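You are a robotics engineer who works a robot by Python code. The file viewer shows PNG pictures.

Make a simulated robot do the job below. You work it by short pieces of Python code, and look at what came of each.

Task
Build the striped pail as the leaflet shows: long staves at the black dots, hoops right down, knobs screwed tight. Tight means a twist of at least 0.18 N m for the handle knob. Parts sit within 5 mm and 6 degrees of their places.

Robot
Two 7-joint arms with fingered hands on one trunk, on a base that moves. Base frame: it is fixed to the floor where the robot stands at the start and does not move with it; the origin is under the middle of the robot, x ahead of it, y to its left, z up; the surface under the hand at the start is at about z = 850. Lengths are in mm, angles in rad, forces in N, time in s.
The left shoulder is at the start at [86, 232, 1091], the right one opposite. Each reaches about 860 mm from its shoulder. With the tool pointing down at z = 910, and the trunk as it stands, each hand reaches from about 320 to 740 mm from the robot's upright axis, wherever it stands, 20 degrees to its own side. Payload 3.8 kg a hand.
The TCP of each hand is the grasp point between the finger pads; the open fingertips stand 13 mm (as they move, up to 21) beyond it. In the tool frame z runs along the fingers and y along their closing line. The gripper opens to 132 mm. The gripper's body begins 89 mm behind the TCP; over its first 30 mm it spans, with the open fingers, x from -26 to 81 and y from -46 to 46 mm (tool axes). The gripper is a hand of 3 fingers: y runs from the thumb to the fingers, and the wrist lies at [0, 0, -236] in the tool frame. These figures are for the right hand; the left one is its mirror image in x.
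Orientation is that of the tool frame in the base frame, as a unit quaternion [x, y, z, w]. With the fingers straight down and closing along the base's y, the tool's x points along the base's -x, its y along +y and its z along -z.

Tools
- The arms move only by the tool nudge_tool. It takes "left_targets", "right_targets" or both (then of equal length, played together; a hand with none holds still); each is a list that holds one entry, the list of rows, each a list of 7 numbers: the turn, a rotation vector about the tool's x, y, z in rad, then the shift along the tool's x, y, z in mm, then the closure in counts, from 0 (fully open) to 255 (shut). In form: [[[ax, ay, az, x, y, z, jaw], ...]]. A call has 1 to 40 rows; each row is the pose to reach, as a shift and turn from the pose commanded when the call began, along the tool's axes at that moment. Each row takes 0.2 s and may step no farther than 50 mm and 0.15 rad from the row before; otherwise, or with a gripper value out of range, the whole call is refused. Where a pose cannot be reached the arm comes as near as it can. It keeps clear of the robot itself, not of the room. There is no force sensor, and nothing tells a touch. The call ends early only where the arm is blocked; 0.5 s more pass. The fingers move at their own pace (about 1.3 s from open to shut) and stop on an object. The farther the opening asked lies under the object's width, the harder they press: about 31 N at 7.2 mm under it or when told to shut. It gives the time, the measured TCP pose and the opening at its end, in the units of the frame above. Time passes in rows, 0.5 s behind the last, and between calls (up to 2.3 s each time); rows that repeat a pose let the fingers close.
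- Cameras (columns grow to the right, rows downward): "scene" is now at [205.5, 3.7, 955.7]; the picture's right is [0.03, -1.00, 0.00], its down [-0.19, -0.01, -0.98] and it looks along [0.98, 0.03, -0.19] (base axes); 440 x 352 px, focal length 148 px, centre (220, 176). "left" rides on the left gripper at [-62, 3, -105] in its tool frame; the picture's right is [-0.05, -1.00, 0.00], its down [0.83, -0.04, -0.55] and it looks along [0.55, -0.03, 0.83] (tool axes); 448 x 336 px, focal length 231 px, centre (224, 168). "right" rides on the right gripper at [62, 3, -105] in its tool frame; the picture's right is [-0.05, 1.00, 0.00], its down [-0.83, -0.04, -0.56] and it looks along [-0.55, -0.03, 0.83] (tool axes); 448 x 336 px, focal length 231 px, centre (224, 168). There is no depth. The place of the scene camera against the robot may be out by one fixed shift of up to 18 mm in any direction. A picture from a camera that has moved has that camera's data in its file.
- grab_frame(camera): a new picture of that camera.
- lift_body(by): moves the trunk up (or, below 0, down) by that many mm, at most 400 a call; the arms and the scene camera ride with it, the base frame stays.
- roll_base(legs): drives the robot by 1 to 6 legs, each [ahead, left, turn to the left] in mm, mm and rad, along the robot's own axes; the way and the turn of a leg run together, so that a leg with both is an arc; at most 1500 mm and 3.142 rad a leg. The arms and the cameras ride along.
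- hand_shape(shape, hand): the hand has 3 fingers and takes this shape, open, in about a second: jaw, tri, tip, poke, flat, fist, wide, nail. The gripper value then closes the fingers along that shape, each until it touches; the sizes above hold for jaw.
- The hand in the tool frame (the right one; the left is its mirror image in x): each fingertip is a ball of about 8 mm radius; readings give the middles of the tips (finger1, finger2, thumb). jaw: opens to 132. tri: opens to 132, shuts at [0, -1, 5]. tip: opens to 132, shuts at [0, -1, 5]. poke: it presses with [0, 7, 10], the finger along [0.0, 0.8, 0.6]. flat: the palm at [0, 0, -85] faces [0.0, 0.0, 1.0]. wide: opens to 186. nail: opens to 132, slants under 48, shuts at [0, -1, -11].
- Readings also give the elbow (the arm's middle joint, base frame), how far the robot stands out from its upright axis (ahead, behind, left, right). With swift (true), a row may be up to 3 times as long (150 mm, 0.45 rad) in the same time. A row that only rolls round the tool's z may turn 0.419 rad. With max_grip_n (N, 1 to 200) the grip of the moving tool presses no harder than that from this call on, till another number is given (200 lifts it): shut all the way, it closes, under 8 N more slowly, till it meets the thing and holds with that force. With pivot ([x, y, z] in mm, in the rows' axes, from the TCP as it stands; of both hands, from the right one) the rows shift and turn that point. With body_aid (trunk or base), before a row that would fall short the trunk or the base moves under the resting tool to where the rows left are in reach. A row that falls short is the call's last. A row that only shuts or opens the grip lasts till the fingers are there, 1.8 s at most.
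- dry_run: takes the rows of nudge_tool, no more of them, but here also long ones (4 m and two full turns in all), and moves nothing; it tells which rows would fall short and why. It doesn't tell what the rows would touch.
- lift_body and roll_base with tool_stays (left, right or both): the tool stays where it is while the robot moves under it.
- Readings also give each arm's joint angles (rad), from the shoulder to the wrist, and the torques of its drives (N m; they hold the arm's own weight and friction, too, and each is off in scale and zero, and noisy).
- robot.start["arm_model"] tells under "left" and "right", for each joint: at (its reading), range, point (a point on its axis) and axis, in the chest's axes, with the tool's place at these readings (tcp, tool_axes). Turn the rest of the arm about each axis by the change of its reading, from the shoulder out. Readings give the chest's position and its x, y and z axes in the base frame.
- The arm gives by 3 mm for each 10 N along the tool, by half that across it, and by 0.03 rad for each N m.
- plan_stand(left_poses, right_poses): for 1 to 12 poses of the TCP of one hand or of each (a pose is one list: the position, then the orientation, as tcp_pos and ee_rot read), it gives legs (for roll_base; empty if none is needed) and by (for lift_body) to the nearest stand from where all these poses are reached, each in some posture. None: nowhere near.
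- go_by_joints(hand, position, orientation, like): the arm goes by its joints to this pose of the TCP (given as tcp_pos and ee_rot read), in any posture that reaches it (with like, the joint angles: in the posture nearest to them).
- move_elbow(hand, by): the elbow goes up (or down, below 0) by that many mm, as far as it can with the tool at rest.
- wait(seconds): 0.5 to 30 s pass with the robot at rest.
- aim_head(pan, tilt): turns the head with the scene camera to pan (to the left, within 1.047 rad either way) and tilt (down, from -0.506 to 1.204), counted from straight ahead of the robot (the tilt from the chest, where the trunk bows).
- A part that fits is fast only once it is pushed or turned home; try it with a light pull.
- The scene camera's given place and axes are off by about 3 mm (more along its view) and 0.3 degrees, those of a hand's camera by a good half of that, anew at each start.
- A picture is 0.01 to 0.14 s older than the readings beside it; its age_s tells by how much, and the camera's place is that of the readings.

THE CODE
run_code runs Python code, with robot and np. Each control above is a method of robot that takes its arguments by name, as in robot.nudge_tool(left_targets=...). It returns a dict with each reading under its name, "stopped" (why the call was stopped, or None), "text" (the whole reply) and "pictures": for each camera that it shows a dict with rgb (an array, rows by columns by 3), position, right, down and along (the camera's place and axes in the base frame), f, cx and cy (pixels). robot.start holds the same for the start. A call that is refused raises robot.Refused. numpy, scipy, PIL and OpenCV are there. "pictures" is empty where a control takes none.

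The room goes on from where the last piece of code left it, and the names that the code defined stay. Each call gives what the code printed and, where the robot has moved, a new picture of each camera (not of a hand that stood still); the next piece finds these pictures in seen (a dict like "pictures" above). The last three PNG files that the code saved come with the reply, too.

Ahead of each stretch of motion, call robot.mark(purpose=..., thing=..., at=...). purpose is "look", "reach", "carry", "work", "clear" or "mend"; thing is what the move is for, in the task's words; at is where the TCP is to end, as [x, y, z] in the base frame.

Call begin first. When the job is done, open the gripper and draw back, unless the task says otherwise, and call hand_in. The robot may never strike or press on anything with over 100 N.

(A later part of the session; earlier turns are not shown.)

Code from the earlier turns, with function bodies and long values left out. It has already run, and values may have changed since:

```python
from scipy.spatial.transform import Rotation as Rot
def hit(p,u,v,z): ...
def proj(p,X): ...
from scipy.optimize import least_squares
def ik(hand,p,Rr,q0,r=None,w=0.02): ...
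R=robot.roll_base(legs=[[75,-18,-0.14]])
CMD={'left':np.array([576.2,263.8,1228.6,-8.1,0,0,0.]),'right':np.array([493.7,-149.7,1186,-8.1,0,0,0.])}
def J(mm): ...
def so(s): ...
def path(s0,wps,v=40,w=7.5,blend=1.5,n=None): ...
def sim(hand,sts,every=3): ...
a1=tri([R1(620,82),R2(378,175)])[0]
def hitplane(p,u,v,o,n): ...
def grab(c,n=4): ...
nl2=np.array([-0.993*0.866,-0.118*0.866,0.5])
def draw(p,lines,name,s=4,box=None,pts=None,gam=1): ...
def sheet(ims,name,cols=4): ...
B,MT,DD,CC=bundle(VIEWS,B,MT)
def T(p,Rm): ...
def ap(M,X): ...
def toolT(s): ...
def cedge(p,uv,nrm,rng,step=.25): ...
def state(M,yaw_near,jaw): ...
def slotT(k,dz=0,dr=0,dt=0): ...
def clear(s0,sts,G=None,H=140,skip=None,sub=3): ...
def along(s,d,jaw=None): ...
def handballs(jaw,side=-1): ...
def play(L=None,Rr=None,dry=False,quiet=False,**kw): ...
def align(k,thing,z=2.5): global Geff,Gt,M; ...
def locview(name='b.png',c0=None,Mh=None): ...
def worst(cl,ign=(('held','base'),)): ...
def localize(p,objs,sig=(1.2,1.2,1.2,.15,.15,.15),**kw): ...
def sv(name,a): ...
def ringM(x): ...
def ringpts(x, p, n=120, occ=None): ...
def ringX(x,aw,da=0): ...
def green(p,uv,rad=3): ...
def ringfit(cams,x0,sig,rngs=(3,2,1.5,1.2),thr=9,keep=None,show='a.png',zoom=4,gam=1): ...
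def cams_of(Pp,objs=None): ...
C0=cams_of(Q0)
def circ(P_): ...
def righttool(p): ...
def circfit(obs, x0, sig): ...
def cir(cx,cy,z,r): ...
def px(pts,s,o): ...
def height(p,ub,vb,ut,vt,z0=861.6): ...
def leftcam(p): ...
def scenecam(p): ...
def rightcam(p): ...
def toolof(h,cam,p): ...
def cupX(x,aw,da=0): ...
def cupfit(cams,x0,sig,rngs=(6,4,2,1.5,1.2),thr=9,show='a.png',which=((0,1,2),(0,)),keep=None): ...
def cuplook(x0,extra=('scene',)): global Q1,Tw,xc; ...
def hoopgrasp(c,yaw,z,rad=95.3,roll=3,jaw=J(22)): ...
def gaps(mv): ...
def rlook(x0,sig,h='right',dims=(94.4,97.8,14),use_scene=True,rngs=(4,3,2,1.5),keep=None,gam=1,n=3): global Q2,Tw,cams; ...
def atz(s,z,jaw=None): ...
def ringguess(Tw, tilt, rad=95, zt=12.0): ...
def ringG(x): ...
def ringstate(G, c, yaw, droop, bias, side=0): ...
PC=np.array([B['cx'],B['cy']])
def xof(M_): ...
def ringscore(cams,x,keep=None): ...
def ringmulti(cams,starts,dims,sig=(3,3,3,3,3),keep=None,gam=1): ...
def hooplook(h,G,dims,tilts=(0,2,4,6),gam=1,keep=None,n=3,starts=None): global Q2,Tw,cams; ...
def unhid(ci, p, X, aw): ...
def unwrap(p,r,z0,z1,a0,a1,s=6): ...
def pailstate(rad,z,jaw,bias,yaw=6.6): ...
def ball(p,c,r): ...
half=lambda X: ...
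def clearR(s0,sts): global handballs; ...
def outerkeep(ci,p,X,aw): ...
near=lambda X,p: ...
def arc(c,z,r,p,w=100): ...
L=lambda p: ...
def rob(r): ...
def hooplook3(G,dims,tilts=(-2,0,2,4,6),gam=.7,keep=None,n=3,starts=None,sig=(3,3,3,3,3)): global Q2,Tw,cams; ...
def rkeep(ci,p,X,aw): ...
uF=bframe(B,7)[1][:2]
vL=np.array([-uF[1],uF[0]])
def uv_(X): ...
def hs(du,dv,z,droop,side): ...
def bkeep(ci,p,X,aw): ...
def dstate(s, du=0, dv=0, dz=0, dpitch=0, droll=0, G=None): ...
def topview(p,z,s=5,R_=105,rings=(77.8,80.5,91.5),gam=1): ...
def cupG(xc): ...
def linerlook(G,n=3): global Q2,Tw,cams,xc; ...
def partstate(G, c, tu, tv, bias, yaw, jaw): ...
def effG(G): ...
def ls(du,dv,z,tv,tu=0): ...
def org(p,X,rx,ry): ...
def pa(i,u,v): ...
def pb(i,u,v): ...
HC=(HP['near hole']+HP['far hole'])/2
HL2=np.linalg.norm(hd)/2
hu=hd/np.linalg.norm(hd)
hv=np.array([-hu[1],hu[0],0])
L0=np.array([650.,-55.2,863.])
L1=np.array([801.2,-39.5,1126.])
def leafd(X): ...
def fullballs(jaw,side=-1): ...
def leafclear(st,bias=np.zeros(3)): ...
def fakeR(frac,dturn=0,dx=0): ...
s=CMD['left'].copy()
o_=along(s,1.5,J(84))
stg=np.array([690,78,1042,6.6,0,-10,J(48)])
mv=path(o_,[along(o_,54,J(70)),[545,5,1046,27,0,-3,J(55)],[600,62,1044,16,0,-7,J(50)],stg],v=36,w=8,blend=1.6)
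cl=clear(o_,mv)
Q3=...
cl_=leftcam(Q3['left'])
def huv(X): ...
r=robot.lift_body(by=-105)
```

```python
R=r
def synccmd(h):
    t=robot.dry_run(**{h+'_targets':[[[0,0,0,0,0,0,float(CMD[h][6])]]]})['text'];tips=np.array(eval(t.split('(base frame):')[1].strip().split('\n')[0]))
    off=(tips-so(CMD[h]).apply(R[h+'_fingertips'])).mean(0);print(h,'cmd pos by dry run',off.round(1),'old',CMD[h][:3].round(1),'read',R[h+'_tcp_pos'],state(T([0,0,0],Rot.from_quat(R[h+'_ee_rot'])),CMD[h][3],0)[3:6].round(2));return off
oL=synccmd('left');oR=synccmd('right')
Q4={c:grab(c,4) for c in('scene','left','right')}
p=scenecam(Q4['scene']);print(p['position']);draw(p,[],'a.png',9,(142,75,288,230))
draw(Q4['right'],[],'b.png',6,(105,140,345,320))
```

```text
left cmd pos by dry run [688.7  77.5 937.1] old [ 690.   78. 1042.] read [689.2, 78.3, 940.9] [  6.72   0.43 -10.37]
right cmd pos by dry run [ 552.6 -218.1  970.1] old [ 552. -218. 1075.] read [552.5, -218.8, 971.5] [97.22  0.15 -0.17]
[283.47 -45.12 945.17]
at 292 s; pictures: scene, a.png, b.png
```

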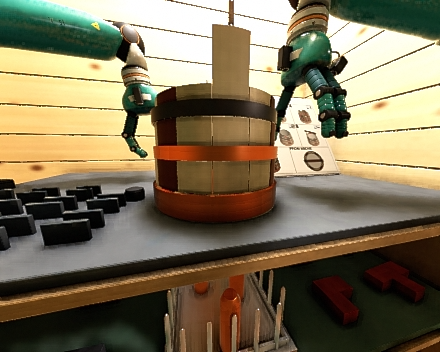

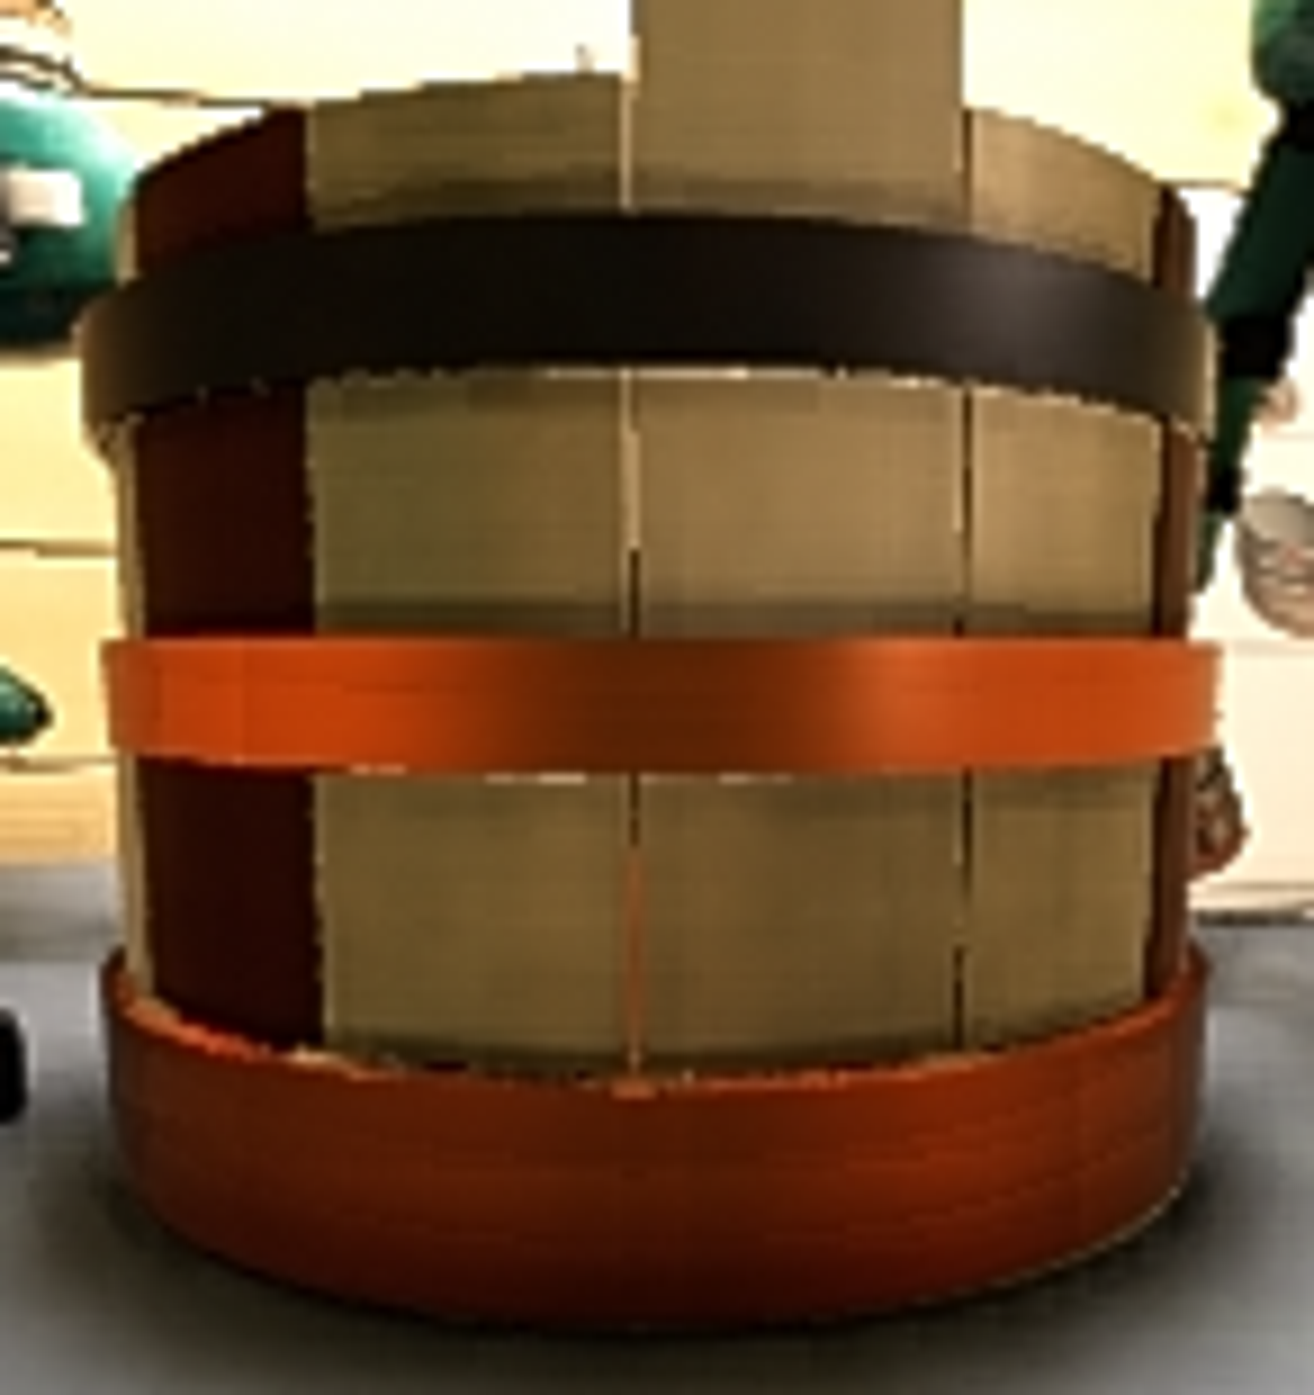

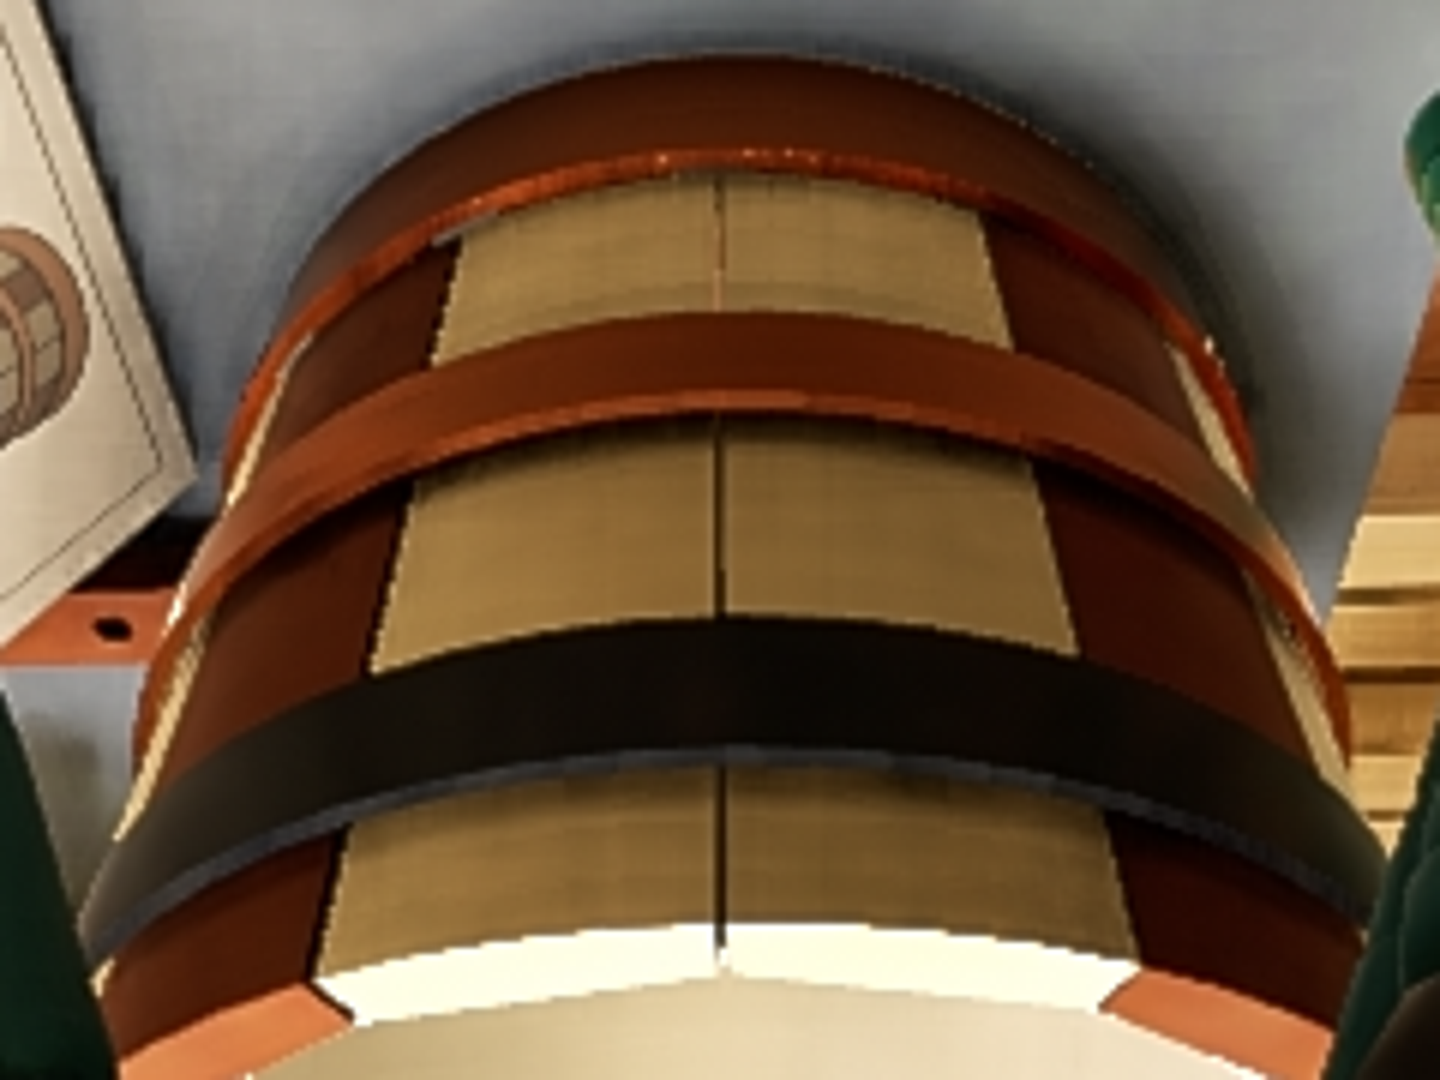

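```python
CMD['left'][2]-=105;CMD['right'][2]-=105
def fullballs(jaw,side=-1): return np.vstack([handballs(jaw,side),[(0,0,-150,34),(0,0,-170,34),(0,0,-200,30),(0,0,-236,40)]])
L0=L0+2*hv;L1=L1+3.5*hv;le=(L1-L0);LL=np.linalg.norm(le);le/=LL
for u in(12,18,24):
    for roll in(-5,-6,-7):
        st=np.array([*(HC+u*hu)[:2],879.5,6.6,0,roll,J(44)]);q,e,ea=ik('left',st[:3],so(st),R['left_joint angles'],R,.005);print(u,roll,leafclear(st),leafclear(along(st,16)),q[3].round(2))
```

```text
12 -5 (np.float64(6.1), [0.0, 0.0, -170.0]) (np.float64(3.9), [0.0, -20.0, -114.0]) 0.72
12 -6 (np.float64(9.0), [0.0, 0.0, -170.0]) (np.float64(4.9), [0.0, -20.0, -114.0]) 0.74
12 -7 (np.float64(11.9), [0.0, 0.0, -170.0]) (np.float64(5.9), [0.0, -20.0, -114.0]) 0.76
18 -5 (np.float64(7.5), [0.0, 0.0, -170.0]) (np.float64(5.5), [0.0, 0.0, -170.0]) 0.65
18 -6 (np.float64(10.4), [0.0, 0.0, -170.0]) (np.float64(8.5), [0.0, 0.0, -170.0]) 0.67
18 -7 (np.float64(13.2), [0.0, 0.0, -170.0]) (np.float64(10.3), [0.0, -20.0, -114.0]) 0.7
24 -5 (np.float64(6.5), [0.0, 0.0, -236.0]) (np.float64(6.7), [0.0, 0.0, -170.0]) 0.57
24 -6 (np.float64(10.4), [0.0, 0.0, -236.0]) (np.float64(9.6), [0.0, 0.0, -170.0]) 0.59
24 -7 (np.float64(14.3), [0.0, 0.0, -236.0]) (np.float64(12.5), [0.0, 0.0, -170.0]) 0.62
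at 292 s; pictures: none, as the robot has not moved
```

```python
bH=np.array([1.,0,1.5])
def hst(u,v,z,roll,jaw): return np.array([*((HC+u*hu+v*hv)[:2]-bH[:2]),z-bH[2],6.6,0,roll,jaw])
s=CMD['left'].copy();pre=hst(19,0,898,-9,J(46))
mv=path(s,[hst(12,60,908,-10,J(46)),hst(19,22,900,-10,J(46)),pre],v=26,w=5,blend=1.8);print([leafclear(st,bH)[0] for st in mv],mv.round(1))
robot.mark(purpose="reach",thing="handle",at=[float(v) for v in pre[:3]])
play(mv,quiet=True);print(R['left_tcp_pos'],R['left_opening'],R['left_fingertips'],R['left_joint angles'],R['left_joint torques'])
Q4={c:grab(c,4) for c in('scene','left')};cl_=leftcam(Q4['left']);Tw=toolof('left',cl_,Q4['left']);print((state(Tw,6,0)-CMD['left'])[:6])
HM=T(HC,np.array([hu,hv,[0,0,1]]).T);HW,HT,HE=12.3,14.,106.5
def barlines(M_):
    c=[[-HE,-HW,0],[HE,-HW,0],[HE,HW,0],[-HE,HW,0],[-HE,-HW,0]];out=[]
    for i in range(4): 
        seg=np.linspace(c[i],c[i+1],12);out.append(ap(M_,seg))
    return out+[ap(M_,cir(k*HL2,0,0,3.8)) for k in(-1,1)]
draw(cl_,barlines(HM),'a.png',3.5,(60,0,420,336))
```

```text
[np.float64(69.0), np.float64(59.9), np.float64(53.2), np.float64(52.7), np.float64(47.2), np.float64(28.9), np.float64(16.2), np.float64(12.1)] [[695.2  75.5 934.6   6.6   0.  -10.  162.6]
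 [709.7  68.5 928.    6.6   0.  -10.  163.4]
 [729.4  59.  919.    6.6   0.  -10.  164.6]
 [747.7  48.2 910.5   6.6   0.  -10.  165.6]
 [760.2  31.8 903.8   6.6   0.  -10.  166.1]
 [766.6  10.1 899.4   6.6   0.   -9.8 166.1]
 [769.8  -6.9 897.1   6.6   0.   -9.3 166.1]
 [770.5 -13.  896.5   6.6   0.   -9.  166.1]]
[769.6, -14.5, 898.0] 46.2 [[-11.9, 31.7, 4.8], [12.0, 30.6, 5.2], [0.5, -32.3, 3.6]] [2.0, 0.646, -1.161, 0.759, -1.534, 1.571, -0.761] [27.39, 4.63, 4.9, -0.9, 0.0, -0.27, 0.07]
[ 1.94 -0.28  2.85 -0.24  0.49 -0.43]
at 294 s; pictures: scene, left, a.png
```

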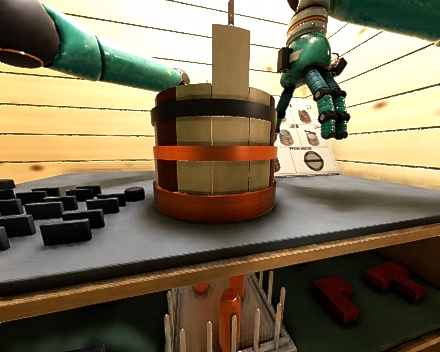

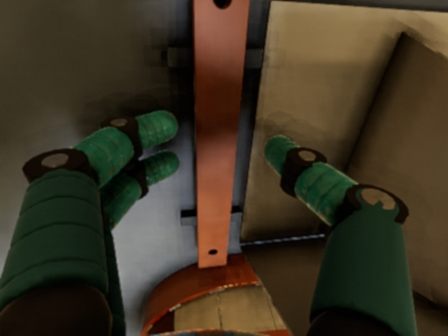

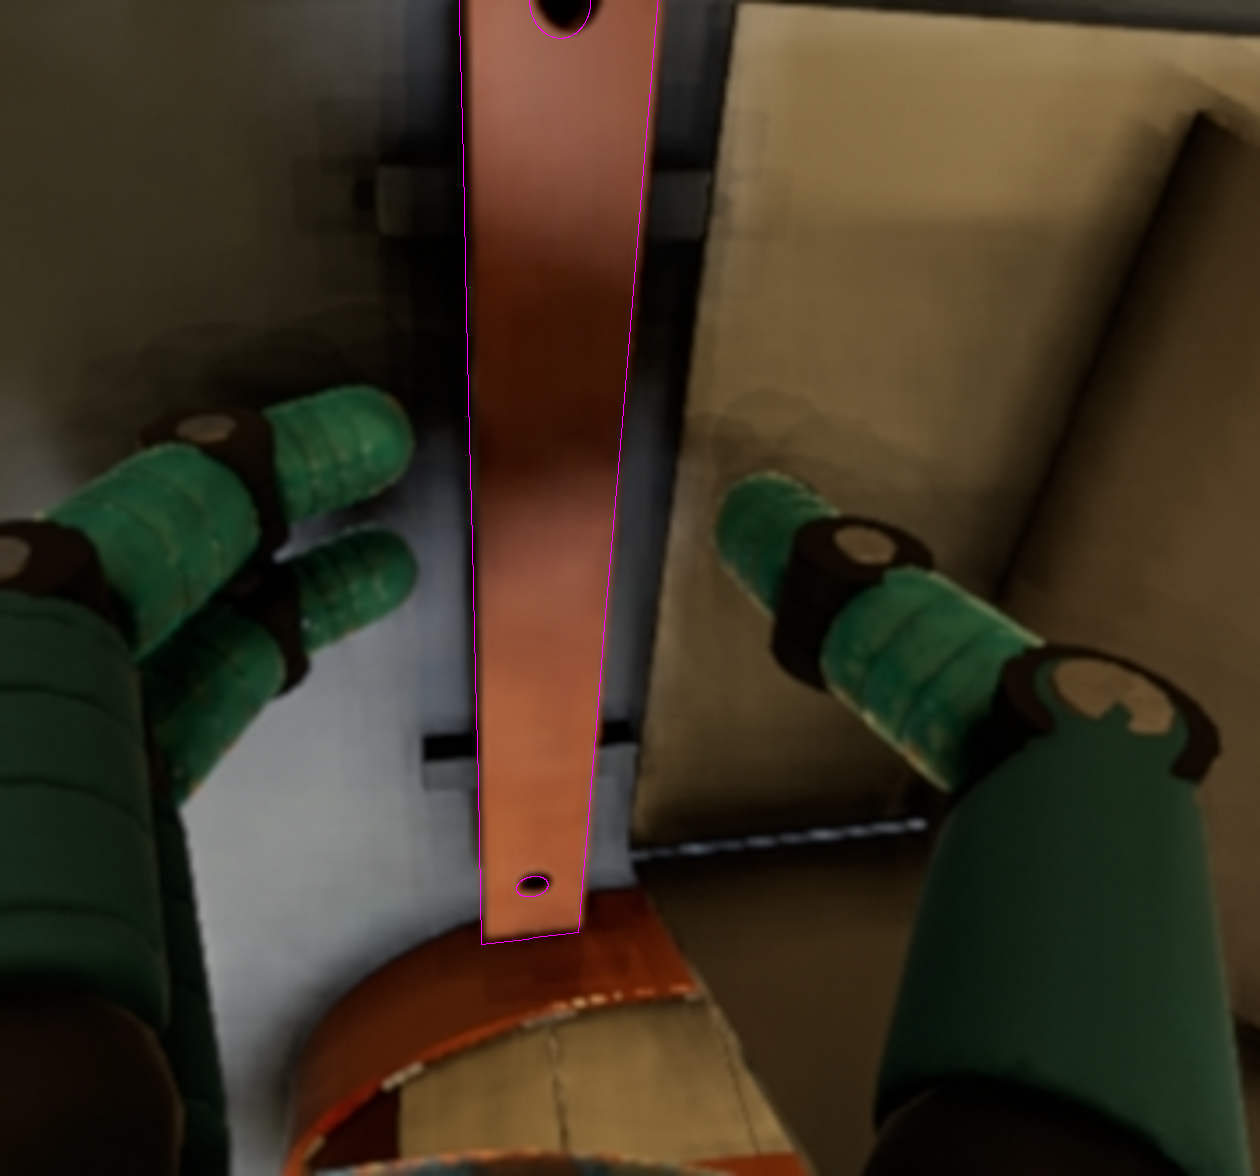

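```python
bH=np.array([1.7,-.3,2.3]);g=hst(19,-.5,879.3,-7,J(44))
mv=np.array([hst(19,-.2,890,-8.2,J(46)),hst(19,-.5,882,-7.3,J(46))]+[along(g,dz,j) for dz,j in((.7,178),(.3,194),(0,206),(0,218),(0,232),(-.3,255))])
robot.mark(purpose="reach",thing="handle",at=[float(v) for v in g[:3]])
play(mv,quiet=True);print(R['left_tcp_pos'],R['left_opening'],R['left_fingertips'],R['left_joint torques'])
Q4={c:grab(c,3) for c in('left',)};cl_=leftcam(Q4['left']);Tw=toolof('left',cl_,Q4['left']);print((state(Tw,6,0)-CMD['left'])[:6],[huv(t_) for t_ in ap(Tw,R['left_fingertips'])])
draw(cl_,barlines(HM),'a.png',3.5,(60,0,420,336),gam=.7)
```

```text
[769.1, -13.8, 880.1] 25.2 [[-11.5, 17.6, 3.7], [12.3, 17.6, 3.5], [-0.4, -16.6, 2.4]] [25.95, 3.41, 4.39, -1.2, 0.18, -0.07, 0.01]
[ 1.41  0.89  5.93 -0.13  0.48 -0.4 ] [array([ 30.4,  17.7, 876.8]), array([  6.6,  17.7, 876.8]), array([ 19.2, -16.1, 882.4])]
at 296 s; pictures: scene, left, a.png
```

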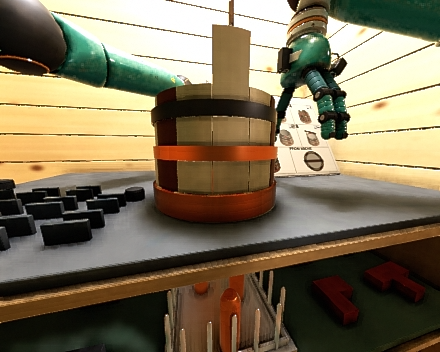

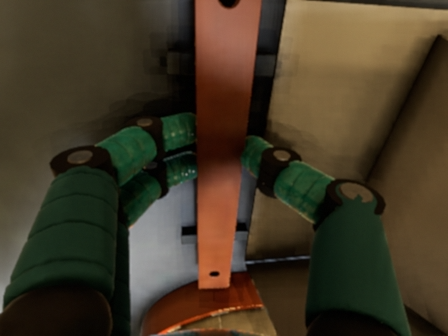

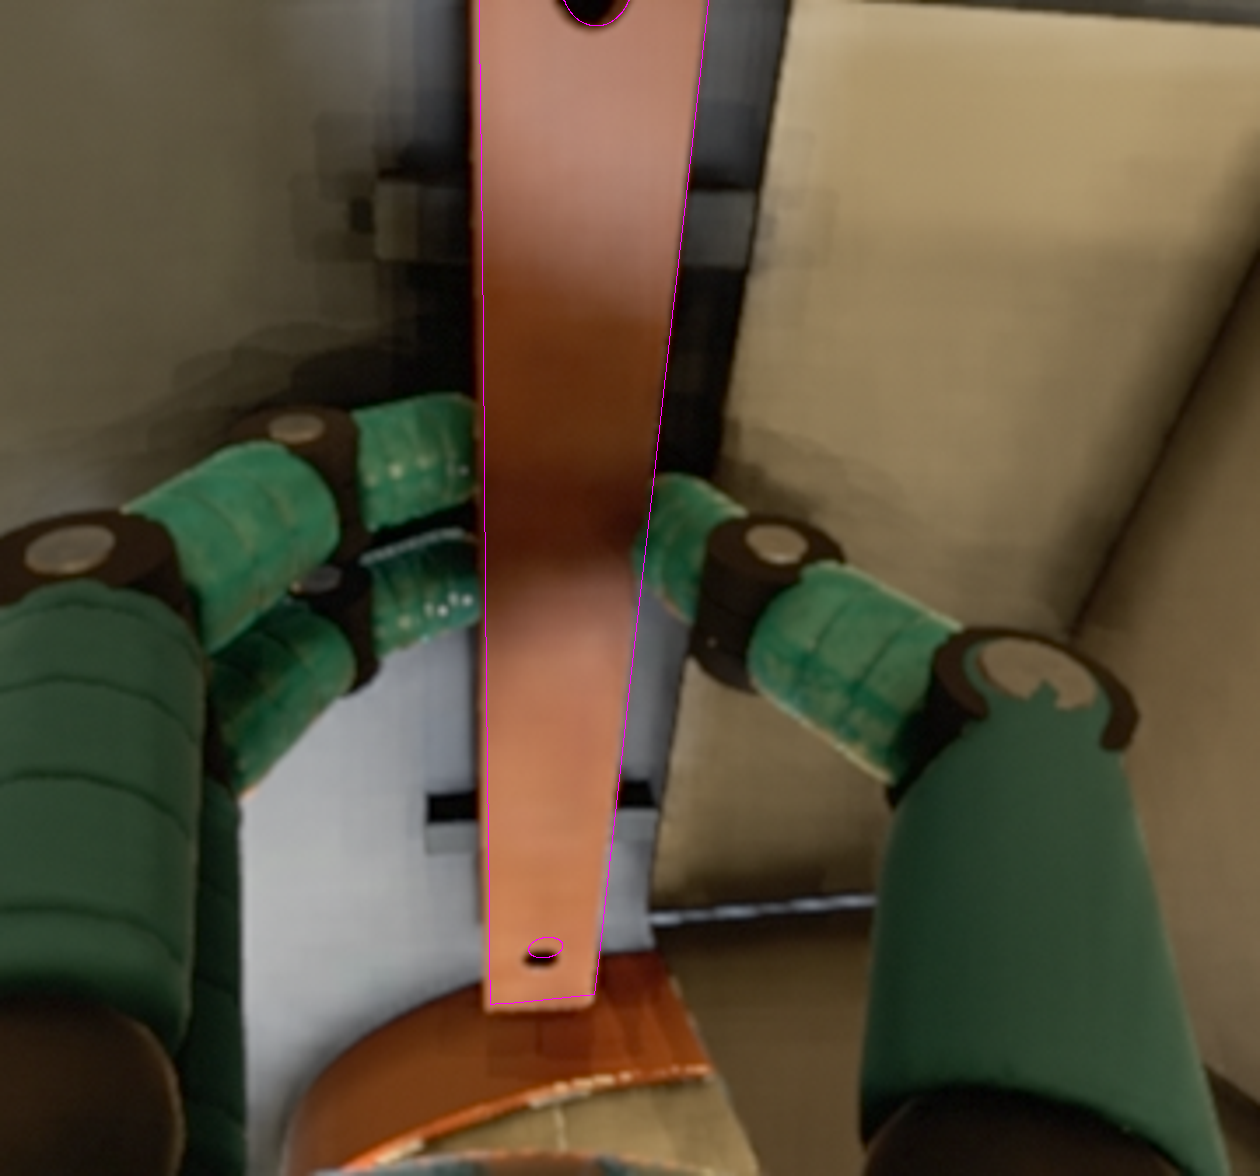

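```python
def barpts(M_,p,dims):
    HW,HT,HE,HL,hr=dims;c=ap(np.linalg.inv(M_),np.array(p['position'],float));P_=[];Tn=[]
    def seg(a,b,n):
        a,b=np.array(a,float),np.array(b,float)
        for t in (np.arange(n)+.5)/n: P_.append(a+(b-a)*(.04+.92*t));Tn.append((b-a)/np.linalg.norm(b-a))
    top,bot=c[2]>0,c[2]<-HT
    for sg in(-1,1):
        side=sg*c[1]>HW;end=sg*c[0]>HE
        for z,vis in((0,top),(-HT,bot)):
            if vis or side: seg([-HE,sg*HW,z],[HE,sg*HW,z],36)
            if vis or end: seg([sg*HE,-HW,z],[sg*HE,HW,z],7)
        for s2 in(-1,1):
            if end or s2*c[1]>HW: seg([sg*HE,s2*HW,0],[sg*HE,s2*HW,-HT],4)
        if top:
            for a in np.linspace(0,2*np.pi,16,endpoint=False): P_.append(np.array([sg*HL+hr*np.cos(a),hr*np.sin(a),0]));Tn.append(np.array([-np.sin(a),np.cos(a),0]))
    return np.array(P_),np.array(Tn)
def barfit(cams,M0,dims,sig=(3,3,3,4,2,2),dsig=(1e-3,)*5,rngs=(5,3,2,1.5,1.2),keep=None,show='a.png',thr=7,gam=.7):
    sig=np.r_[sig,dsig];d=np.zeros(11);dims=np.array(dims,float)
    def mod(d): x=d*sig;return M0@T(x[:3],Rot.from_rotvec(np.radians(x[3:6]))),dims+x[6:]
    for rng in rngs:
        M_,dm=mod(d);S_=[]
        for ci,p in enumerate(cams):
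            P_,Tn=barpts(M_,p,dm);X=ap(M_,P_);m=(X-p['position'])@p['along']>10
            if keep is not None: m&=keep(ci,p,X,P_)
            uv=proj(p,X);tn=proj(p,ap(M_,P_+.2*Tn))-uv;tn/=np.linalg.norm(tn,axis=1)[:,None]+1e-9;nr=np.stack([-tn[:,1],tn[:,0]],1)
            e,g_=cedge(p,uv,nr,rng);m&=(g_>thr)&~green(p,uv);S_.append((p,m,e,nr,M_))
        def f(d):
            M_,dm=mod(d);return np.concatenate([rob(((proj(p,ap(M_,barpts(Mv,p,dm)[0][:len(m)]))-e)*nr).sum(1)[m]/.4) for p,m,e,nr,Mv in S_]+[d*2])
        s_=least_squares(f,d);d=s_.x
    M_,dm=mod(d);print('bar change',(d*sig)[:6].round(2),'dims',dm.round(2),[int(q[1].sum()) for q in S_],'mad',(np.median(np.abs(s_.fun[:-11]))*.4).round(2))
    if show:
        ims=[]
        for p in cams:
            X=ap(M_,barpts(M_,p,dm)[0]);uv=proj(p,X[(X-p['position'])@p['along']>10]);H,W=p['rgb'].shape[:2];lo=np.maximum(uv.min(0)-14,0);hi=np.minimum(uv.max(0)+14,[W,H])
            ims.append(draw(p,[],None,min(9,1200/(hi-lo)[1],(1400/len(cams))/(hi-lo)[0]),[*lo,*hi],pts=uv,gam=gam))
        sheet(ims,show,len(cams))
    return M_,dm
HD=(12,14,106.3,85.8,3.6)
Mb,dm=barfit([cl_],HM,HD);G=np.linalg.inv(Tw)@Mb;print('bar in tool',G[:3,3],'tips in bar frame',ap(np.linalg.inv(G),R['left_fingertips']).round(1))
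```

```text
bar change [-0.69  1.27  3.41 -1.41 -0.8  -0.08] dims [ 12.   14.  106.3  85.8   3.6] [116] mad 0.2
bar in tool [19.51  0.14 -2.98] tips in bar frame [[ 31.   16.7  -8.6]
 [  7.2  16.7  -8.3]
 [ 19.9 -17.2  -3.7]]
at 296 s; pictures: a.png
```

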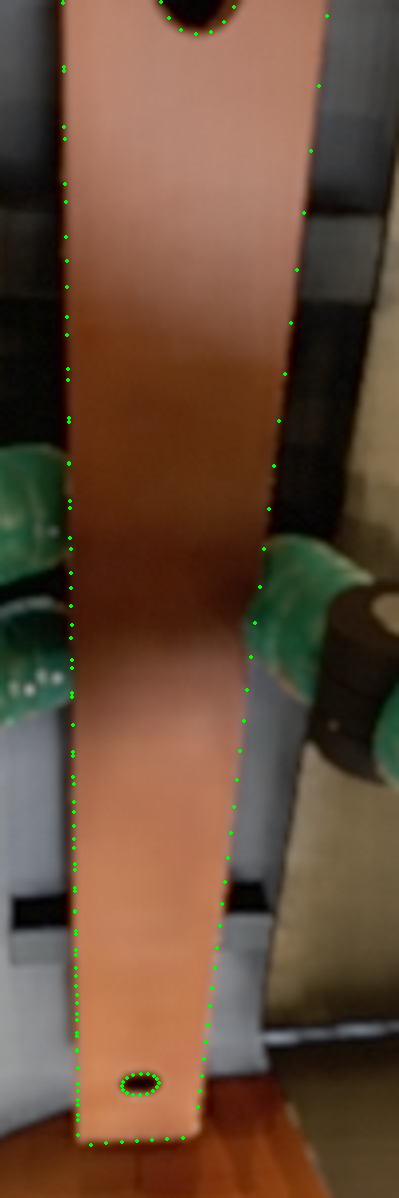

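```python
s=CMD['left'].copy();w1=along(s,10);w1[5]=-9;w2=w1+np.r_[30*hv[:2],6,0,0,-1,0];end=np.array([705,95,945,6.6,0,-8,255])
mv=np.vstack([[along(s,3)],path(along(s,3),[w1,w2,w2+np.r_[35*hv[:2]-8*hu[:2],14,0,0,0,0],end],v=24,w=3,blend=1.6)]);print([leafclear(st,np.array([1.5,0,3]))[0] for st in mv],mv.round(1))
for st in mv:
    X=ap(toolT(st)@G,np.array([[a,b,-14] for a in np.linspace(-106,106,22) for b in(-12,12)]))+[1.5,0,3];print(round(np.linalg.norm(X[:,:2]-PC,axis=1).min()-100.7),round(leafd(X).min()),round(X[:,2].min()),end=' | ')
robot.mark(purpose="carry",thing="handle",at=[705.,95.,1050.])
play(mv,quiet=True);print(R['left_tcp_pos'],R['left_opening'],R['left_fingertips'],R['left_joint torques'])
if R['left_opening']>20 and not R['stopped']:
    R=robot.lift_body(by=105);print(R['text'])
    oL=synccmd('left');oR=synccmd('right')
```

```text
[np.float64(12.8), np.float64(15.3), np.float64(21.5), np.float64(36.1), np.float64(52.3), np.float64(65.7), np.float64(71.4), np.float64(80.5), np.float64(91.1), np.float64(95.3)] [[769.9 -13.2 879.7   6.6   0.   -7.  255. ]
 [769.8 -12.6 882.5   6.6   0.   -7.8 255. ]
 [768.7  -2.7 888.2   6.6   0.   -9.2 255. ]
 [765.2  17.  893.8   6.6   0.   -9.9 255. ]
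 [759.1  36.9 901.2   6.6   0.  -10.  255. ]
 [749.3  53.8 910.5   6.6   0.   -9.8 255. ]
 [735.7  67.4 921.3   6.6   0.   -9.2 255. ]
 [721.3  80.3 932.4   6.6   0.   -8.7 255. ]
 [709.3  91.1 941.7   6.6   0.   -8.2 255. ]
 [705.   95.  945.    6.6   0.   -8.  255. ]]
14 13 871 | 14 13 873 | 16 22 879 | 20 42 884 | 25 62 892 | 29 81 901 | 30 96 912 | 34 110 923 | 39 122 933 | 41 127 936 | [702.7, 94.1, 945.7] 25.3 [[-11.5, 17.6, 3.7], [12.3, 17.6, 3.5], [-0.4, -16.6, 2.4]] [23.46, 3.59, 7.1, -2.25, 0.18, -0.06, -0.04]
clock: 300.4
left_tcp_pos: [704.9, 94.0, 1046.8]
left_ee_rot: [-0.057, 0.996, -0.073, 0.005]
left_opening: 24.7
left_shape: jaw
left_fingertips: [[-11.5, 17.6, 3.7], [12.3, 17.6, 3.5], [-0.4, -16.6, 2.4]]
left_joint angles: [1.634, 0.801, -1.108, 0.96, -1.497, 1.648, -0.799]
left_joint torques: [25.5, 4.56, 6.01, -1.15, 0.23, -0.03, 0.05]
left_elbow: [446.4, 281.2, 1226.0]
right_tcp_pos: [553.3, -218.8, 1073.0]
right_ee_rot: [0.75, -0.662, -0.003, 0.001]
right_opening: 131.0
right_shape: jaw
right_fingertips: [[11.9, 72.5, 4.8], [-12.1, 73.4, 5.5], [0.2, -74.7, 4.1]]
right_joint angles: [1.51, 0.712, -0.789, 1.454, 1.466, -1.99, -2.398]
right_joint torques: [13.43, 3.89, 6.93, 1.46, 0.34, -0.1, -0.05]
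right_elbow: [353.8, -407.9, 1193.1]
trunk travel left (down, up): [-480.0, 2.0]
robot x, y, heading: [73.4, -20.7, -0.142]
stands out: [689.0, 280.0, 422.0, 419.0]
chest position: [59.0, -21.1, 1181.8]
chest axes: [[0.9818, -0.1385, -0.1299], [0.1396, 0.9902, -0.0001], [0.1287, -0.018, 0.9915]]
head pan, tilt: [0.033, 0.187]
left cmd pos by dry run [ 703.1   95.  1050.4] old [705.  95. 945.] read [704.9, 94.0, 1046.8] [ 6.56  0.09 -8.39]
right cmd pos by dry run [ 552.6 -218.1 1075.1] old [ 552. -218.  970.] read [553.3, -218.8, 1073.0] [97.13  0.18  0.31]
at 300 s; pictures: scene, right, left
```

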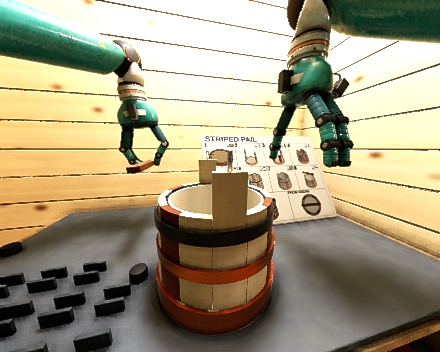

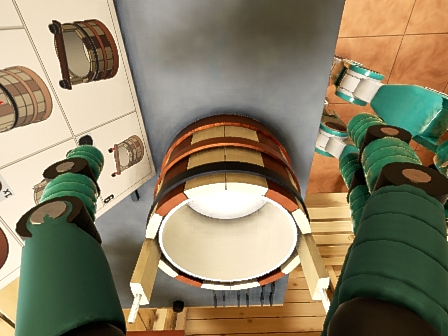

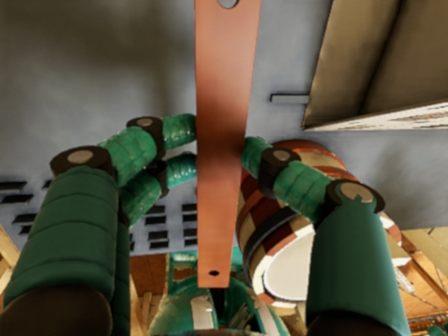

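```python
CMD['left'][2]+=105;CMD['right'][2]+=105
Q5={c:grab(c,6) for c in('scene','left','right')}
cs_=scenecam(Q5['scene']);cr_=rightcam(Q5['right']);cl_=leftcam(Q5['left'])
def boltlines(u,v,z0=1059,z1=1083,r=3): c=PC+u*uF+v*vL;return [cir(*c,z1,r),cir(*c,z0,r),np.array([[*c,z0],[*c,z1]])]
BL=boltlines(85.8,0)+boltlines(-85.8,0)+[cir(*PC,1009,91.5),cir(*PC,893,100.7)]
sheet([draw(cs_,BL,None,20,(200,138,250,178)),draw(cr_,BL,None,14,(118,268,168,325)),draw(cr_,BL,None,14,(295,262,345,319))],'a.png',3)
sheet([draw(cs_,BL,None,4.5,(145,140,290,340)),draw(cr_,BL,None,4,(118,105,340,325))],'b.png',2)
```

```text
at 300 s; pictures: b.png
```

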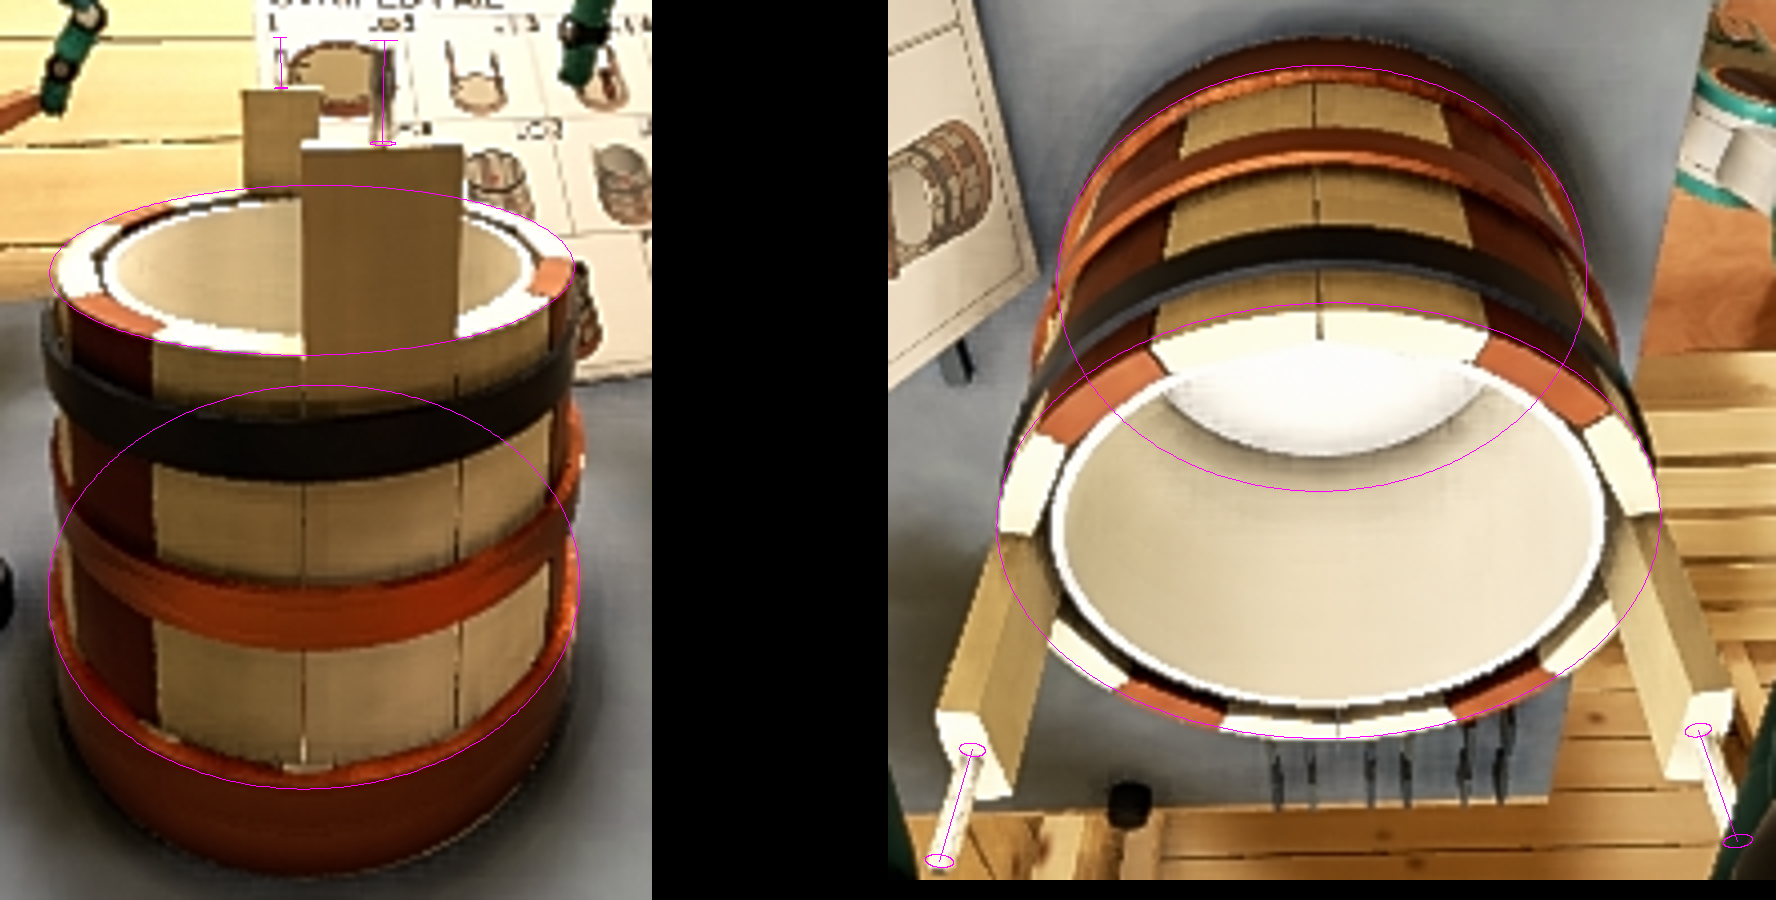

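```python
sheet([draw(cs_,BL[:6],None,12,(200,138,250,178)),draw(cr_,BL[:6],None,9,(118,268,160,325)),draw(cr_,BL[:6],None,9,(300,262,342,319))],'b.png',3)
Tw=toolof('left',cl_,Q5['left']);Mb,dm=barfit([cl_],Tw@G,HD,show=None);G=np.linalg.inv(Tw)@Mb;print(G[:3,3],np.degrees(Rot.from_matrix(Mb[:3,:3]).as_euler('xyz')))
def barT(du,dv,z,pitch=0,yaw=0):
    # pitch>0: far end low
    return T([*(PC+du*uF+dv*vL),z],Rot.from_euler('ZY',[B['a']-180+yaw,pitch],degrees=True))
def bst(Mw,G,bias=np.zeros(3)):
    st=state(Mw@np.linalg.inv(G),6,255);st[:3]-=bias;return st
s=CMD['left'].copy();hov=bst(barT(0,0,1083+14+9),G,np.array([0,.3,1.5]));print(hov)
mv=path(s,[[650,60,1100,*hov[3:]],hov+[12,30,5,0,0,0,0],hov],v=32,w=5,blend=2);sim('left',mv);print(mv[:,:3].round())
for st in mv:
    X=ap(toolT(st)@G,np.array([[a,b,-14] for a in np.linspace(-106,106,43) for b in(-12,0,12)]));print(round(min(np.hypot(np.linalg.norm(X[:,:2]-PC-k*86*uF,axis=1),np.maximum(X[:,2]-1083,0)).min() for k in(-1,1))),round(leafd(X).min()),end=' | ')
print(clear(s,mv))
```

```text
bar change [ 0.29  0.14 -1.09 -0.21  0.45 -0.15] dims [ 12.   14.  106.3  85.8   3.6] [83] mad 0.19
[19.22  0.39 -1.91] [-2.5  -0.21  6.28]
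[ 555.28  -63.27 1102.68    6.69    0.14   -5.77  255.  ]
0 [ 699.91   91.76 1054.63    6.61    0.01   -7.79  255.  ] [ 1.65  0.8  -1.11  0.98 -1.49  1.67 -0.78] 0.0 0.0 [ 447.81  280.33 1231.98]
3 [ 645.17   52.87 1097.65    6.68    0.13   -5.91  255.  ] [ 1.71  0.84 -1.09  1.23 -1.45  1.74 -0.53] 0.0 0.0 [ 443.27  286.26 1253.72]
6 [ 584.9   -13.6  1105.97    6.69    0.14   -5.77  255.  ] [ 1.74  0.78 -1.08  1.42 -1.41  1.74 -0.26] 0.0 0.0 [ 446.98  264.41 1259.96]
9 [ 555.28  -63.27 1102.68    6.69    0.14   -5.77  255.  ] [ 1.78  0.68 -1.09  1.45 -1.41  1.72 -0.14] 0.0 0.0 [ 451.08  231.28 1261.46]
[[ 700.   92. 1055.]
 [ 686.   83. 1068.]
 [ 665.   70. 1086.]
 [ 645.   53. 1098.]
 [ 625.   32. 1102.]
 [ 605.    9. 1104.]
 [ 585.  -14. 1106.]
 [ 568.  -38. 1106.]
 [ 558.  -56. 1104.]
 [ 555.  -63. 1103.]]
125 124 | 118 117 | 107 107 | 93 97 | 75 90 | 55 89 | 35 97 | 16 108 | 10 116 | 8 119 | {}
at 300 s; pictures: b.png
```

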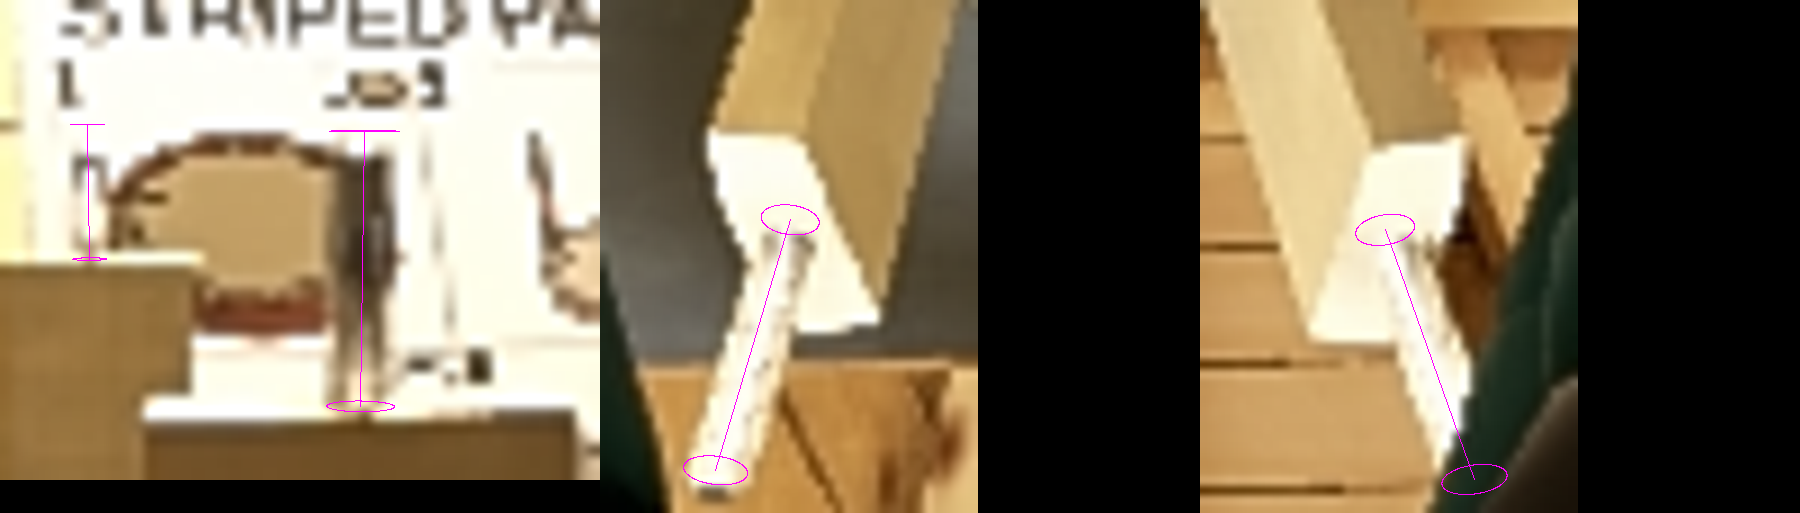

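```python
robot.mark(purpose="carry",thing="handle",at=[float(v) for v in hov[:3]])
play(mv,quiet=True);print(R['left_tcp_pos'],R['left_opening'],R['left_joint angles'],R['left_joint torques'])
Q6={c:grab(c,5) for c in('scene','left','right')}
cs_=scenecam(Q6['scene']);cr_=rightcam(Q6['right']);cl_=leftcam(Q6['left']);Tw=toolof('left',cl_,Q6['left']);print((state(Tw,6,0)-CMD['left'])[:6])
Mb,dm=barfit([cl_],Tw@G,HD,show=None);G=np.linalg.inv(Tw)@Mb
def holes(Mb,z=-14): return [np.r_[uv_(ap(Mb,[k*85.8,0,z])),ap(Mb,[k*85.8,0,z])[2].round(1)] for k in(1,-1)]
print(G[:3,3],'far, near hole',holes(Mb))
def barbox(Mb): return barlines(Mb)+barlines(Mb@T([0,0,-14],np.eye(3)))[:4]
HW,HE=12,106.3
stv=[ap(slotT(k,-24),[[a,b,190] for a,b in((-17.9,-6.7),(17.9,-6.7),(19.5,2.2),(10,3.7),(0,4.3),(-10,3.7),(-19.5,2.2),(-17.9,-6.7))]) for k in(0,7)]
ov=[(l_,(0,255,255)) for l_ in BL[:6]+stv]+barbox(Mb)
draw(cl_,ov,'a.png',4,(110,0,340,336));draw(cs_,ov,'b.png',16,(190,115,265,180));draw(cr_,ov,'c.png',5.5,(105,255,350,336))
```

```text
[553.2, -63.7, 1104.3] 23.9 [1.77, 0.684, -1.082, 1.459, -1.419, 1.71, -0.131] [22.99, 3.79, 7.09, -2.22, -0.03, -0.21, 0.06]
[-1.38  0.38  2.85 -0.22  0.42 -0.41]
bar change [-0.37 -0.52  0.01 -1.9  -0.61  0.1 ] dims [ 12.   14.  106.3  85.8   3.6] [77] mad 0.27
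[19.59 -0.12 -1.87] far, near hole [array([  84.29,   -0.9 , 1094.8 ]), array([ -87.27,   -0.61, 1091.7 ])]
at 303 s; pictures: scene, right, left, a.png, b.png, c.png
```

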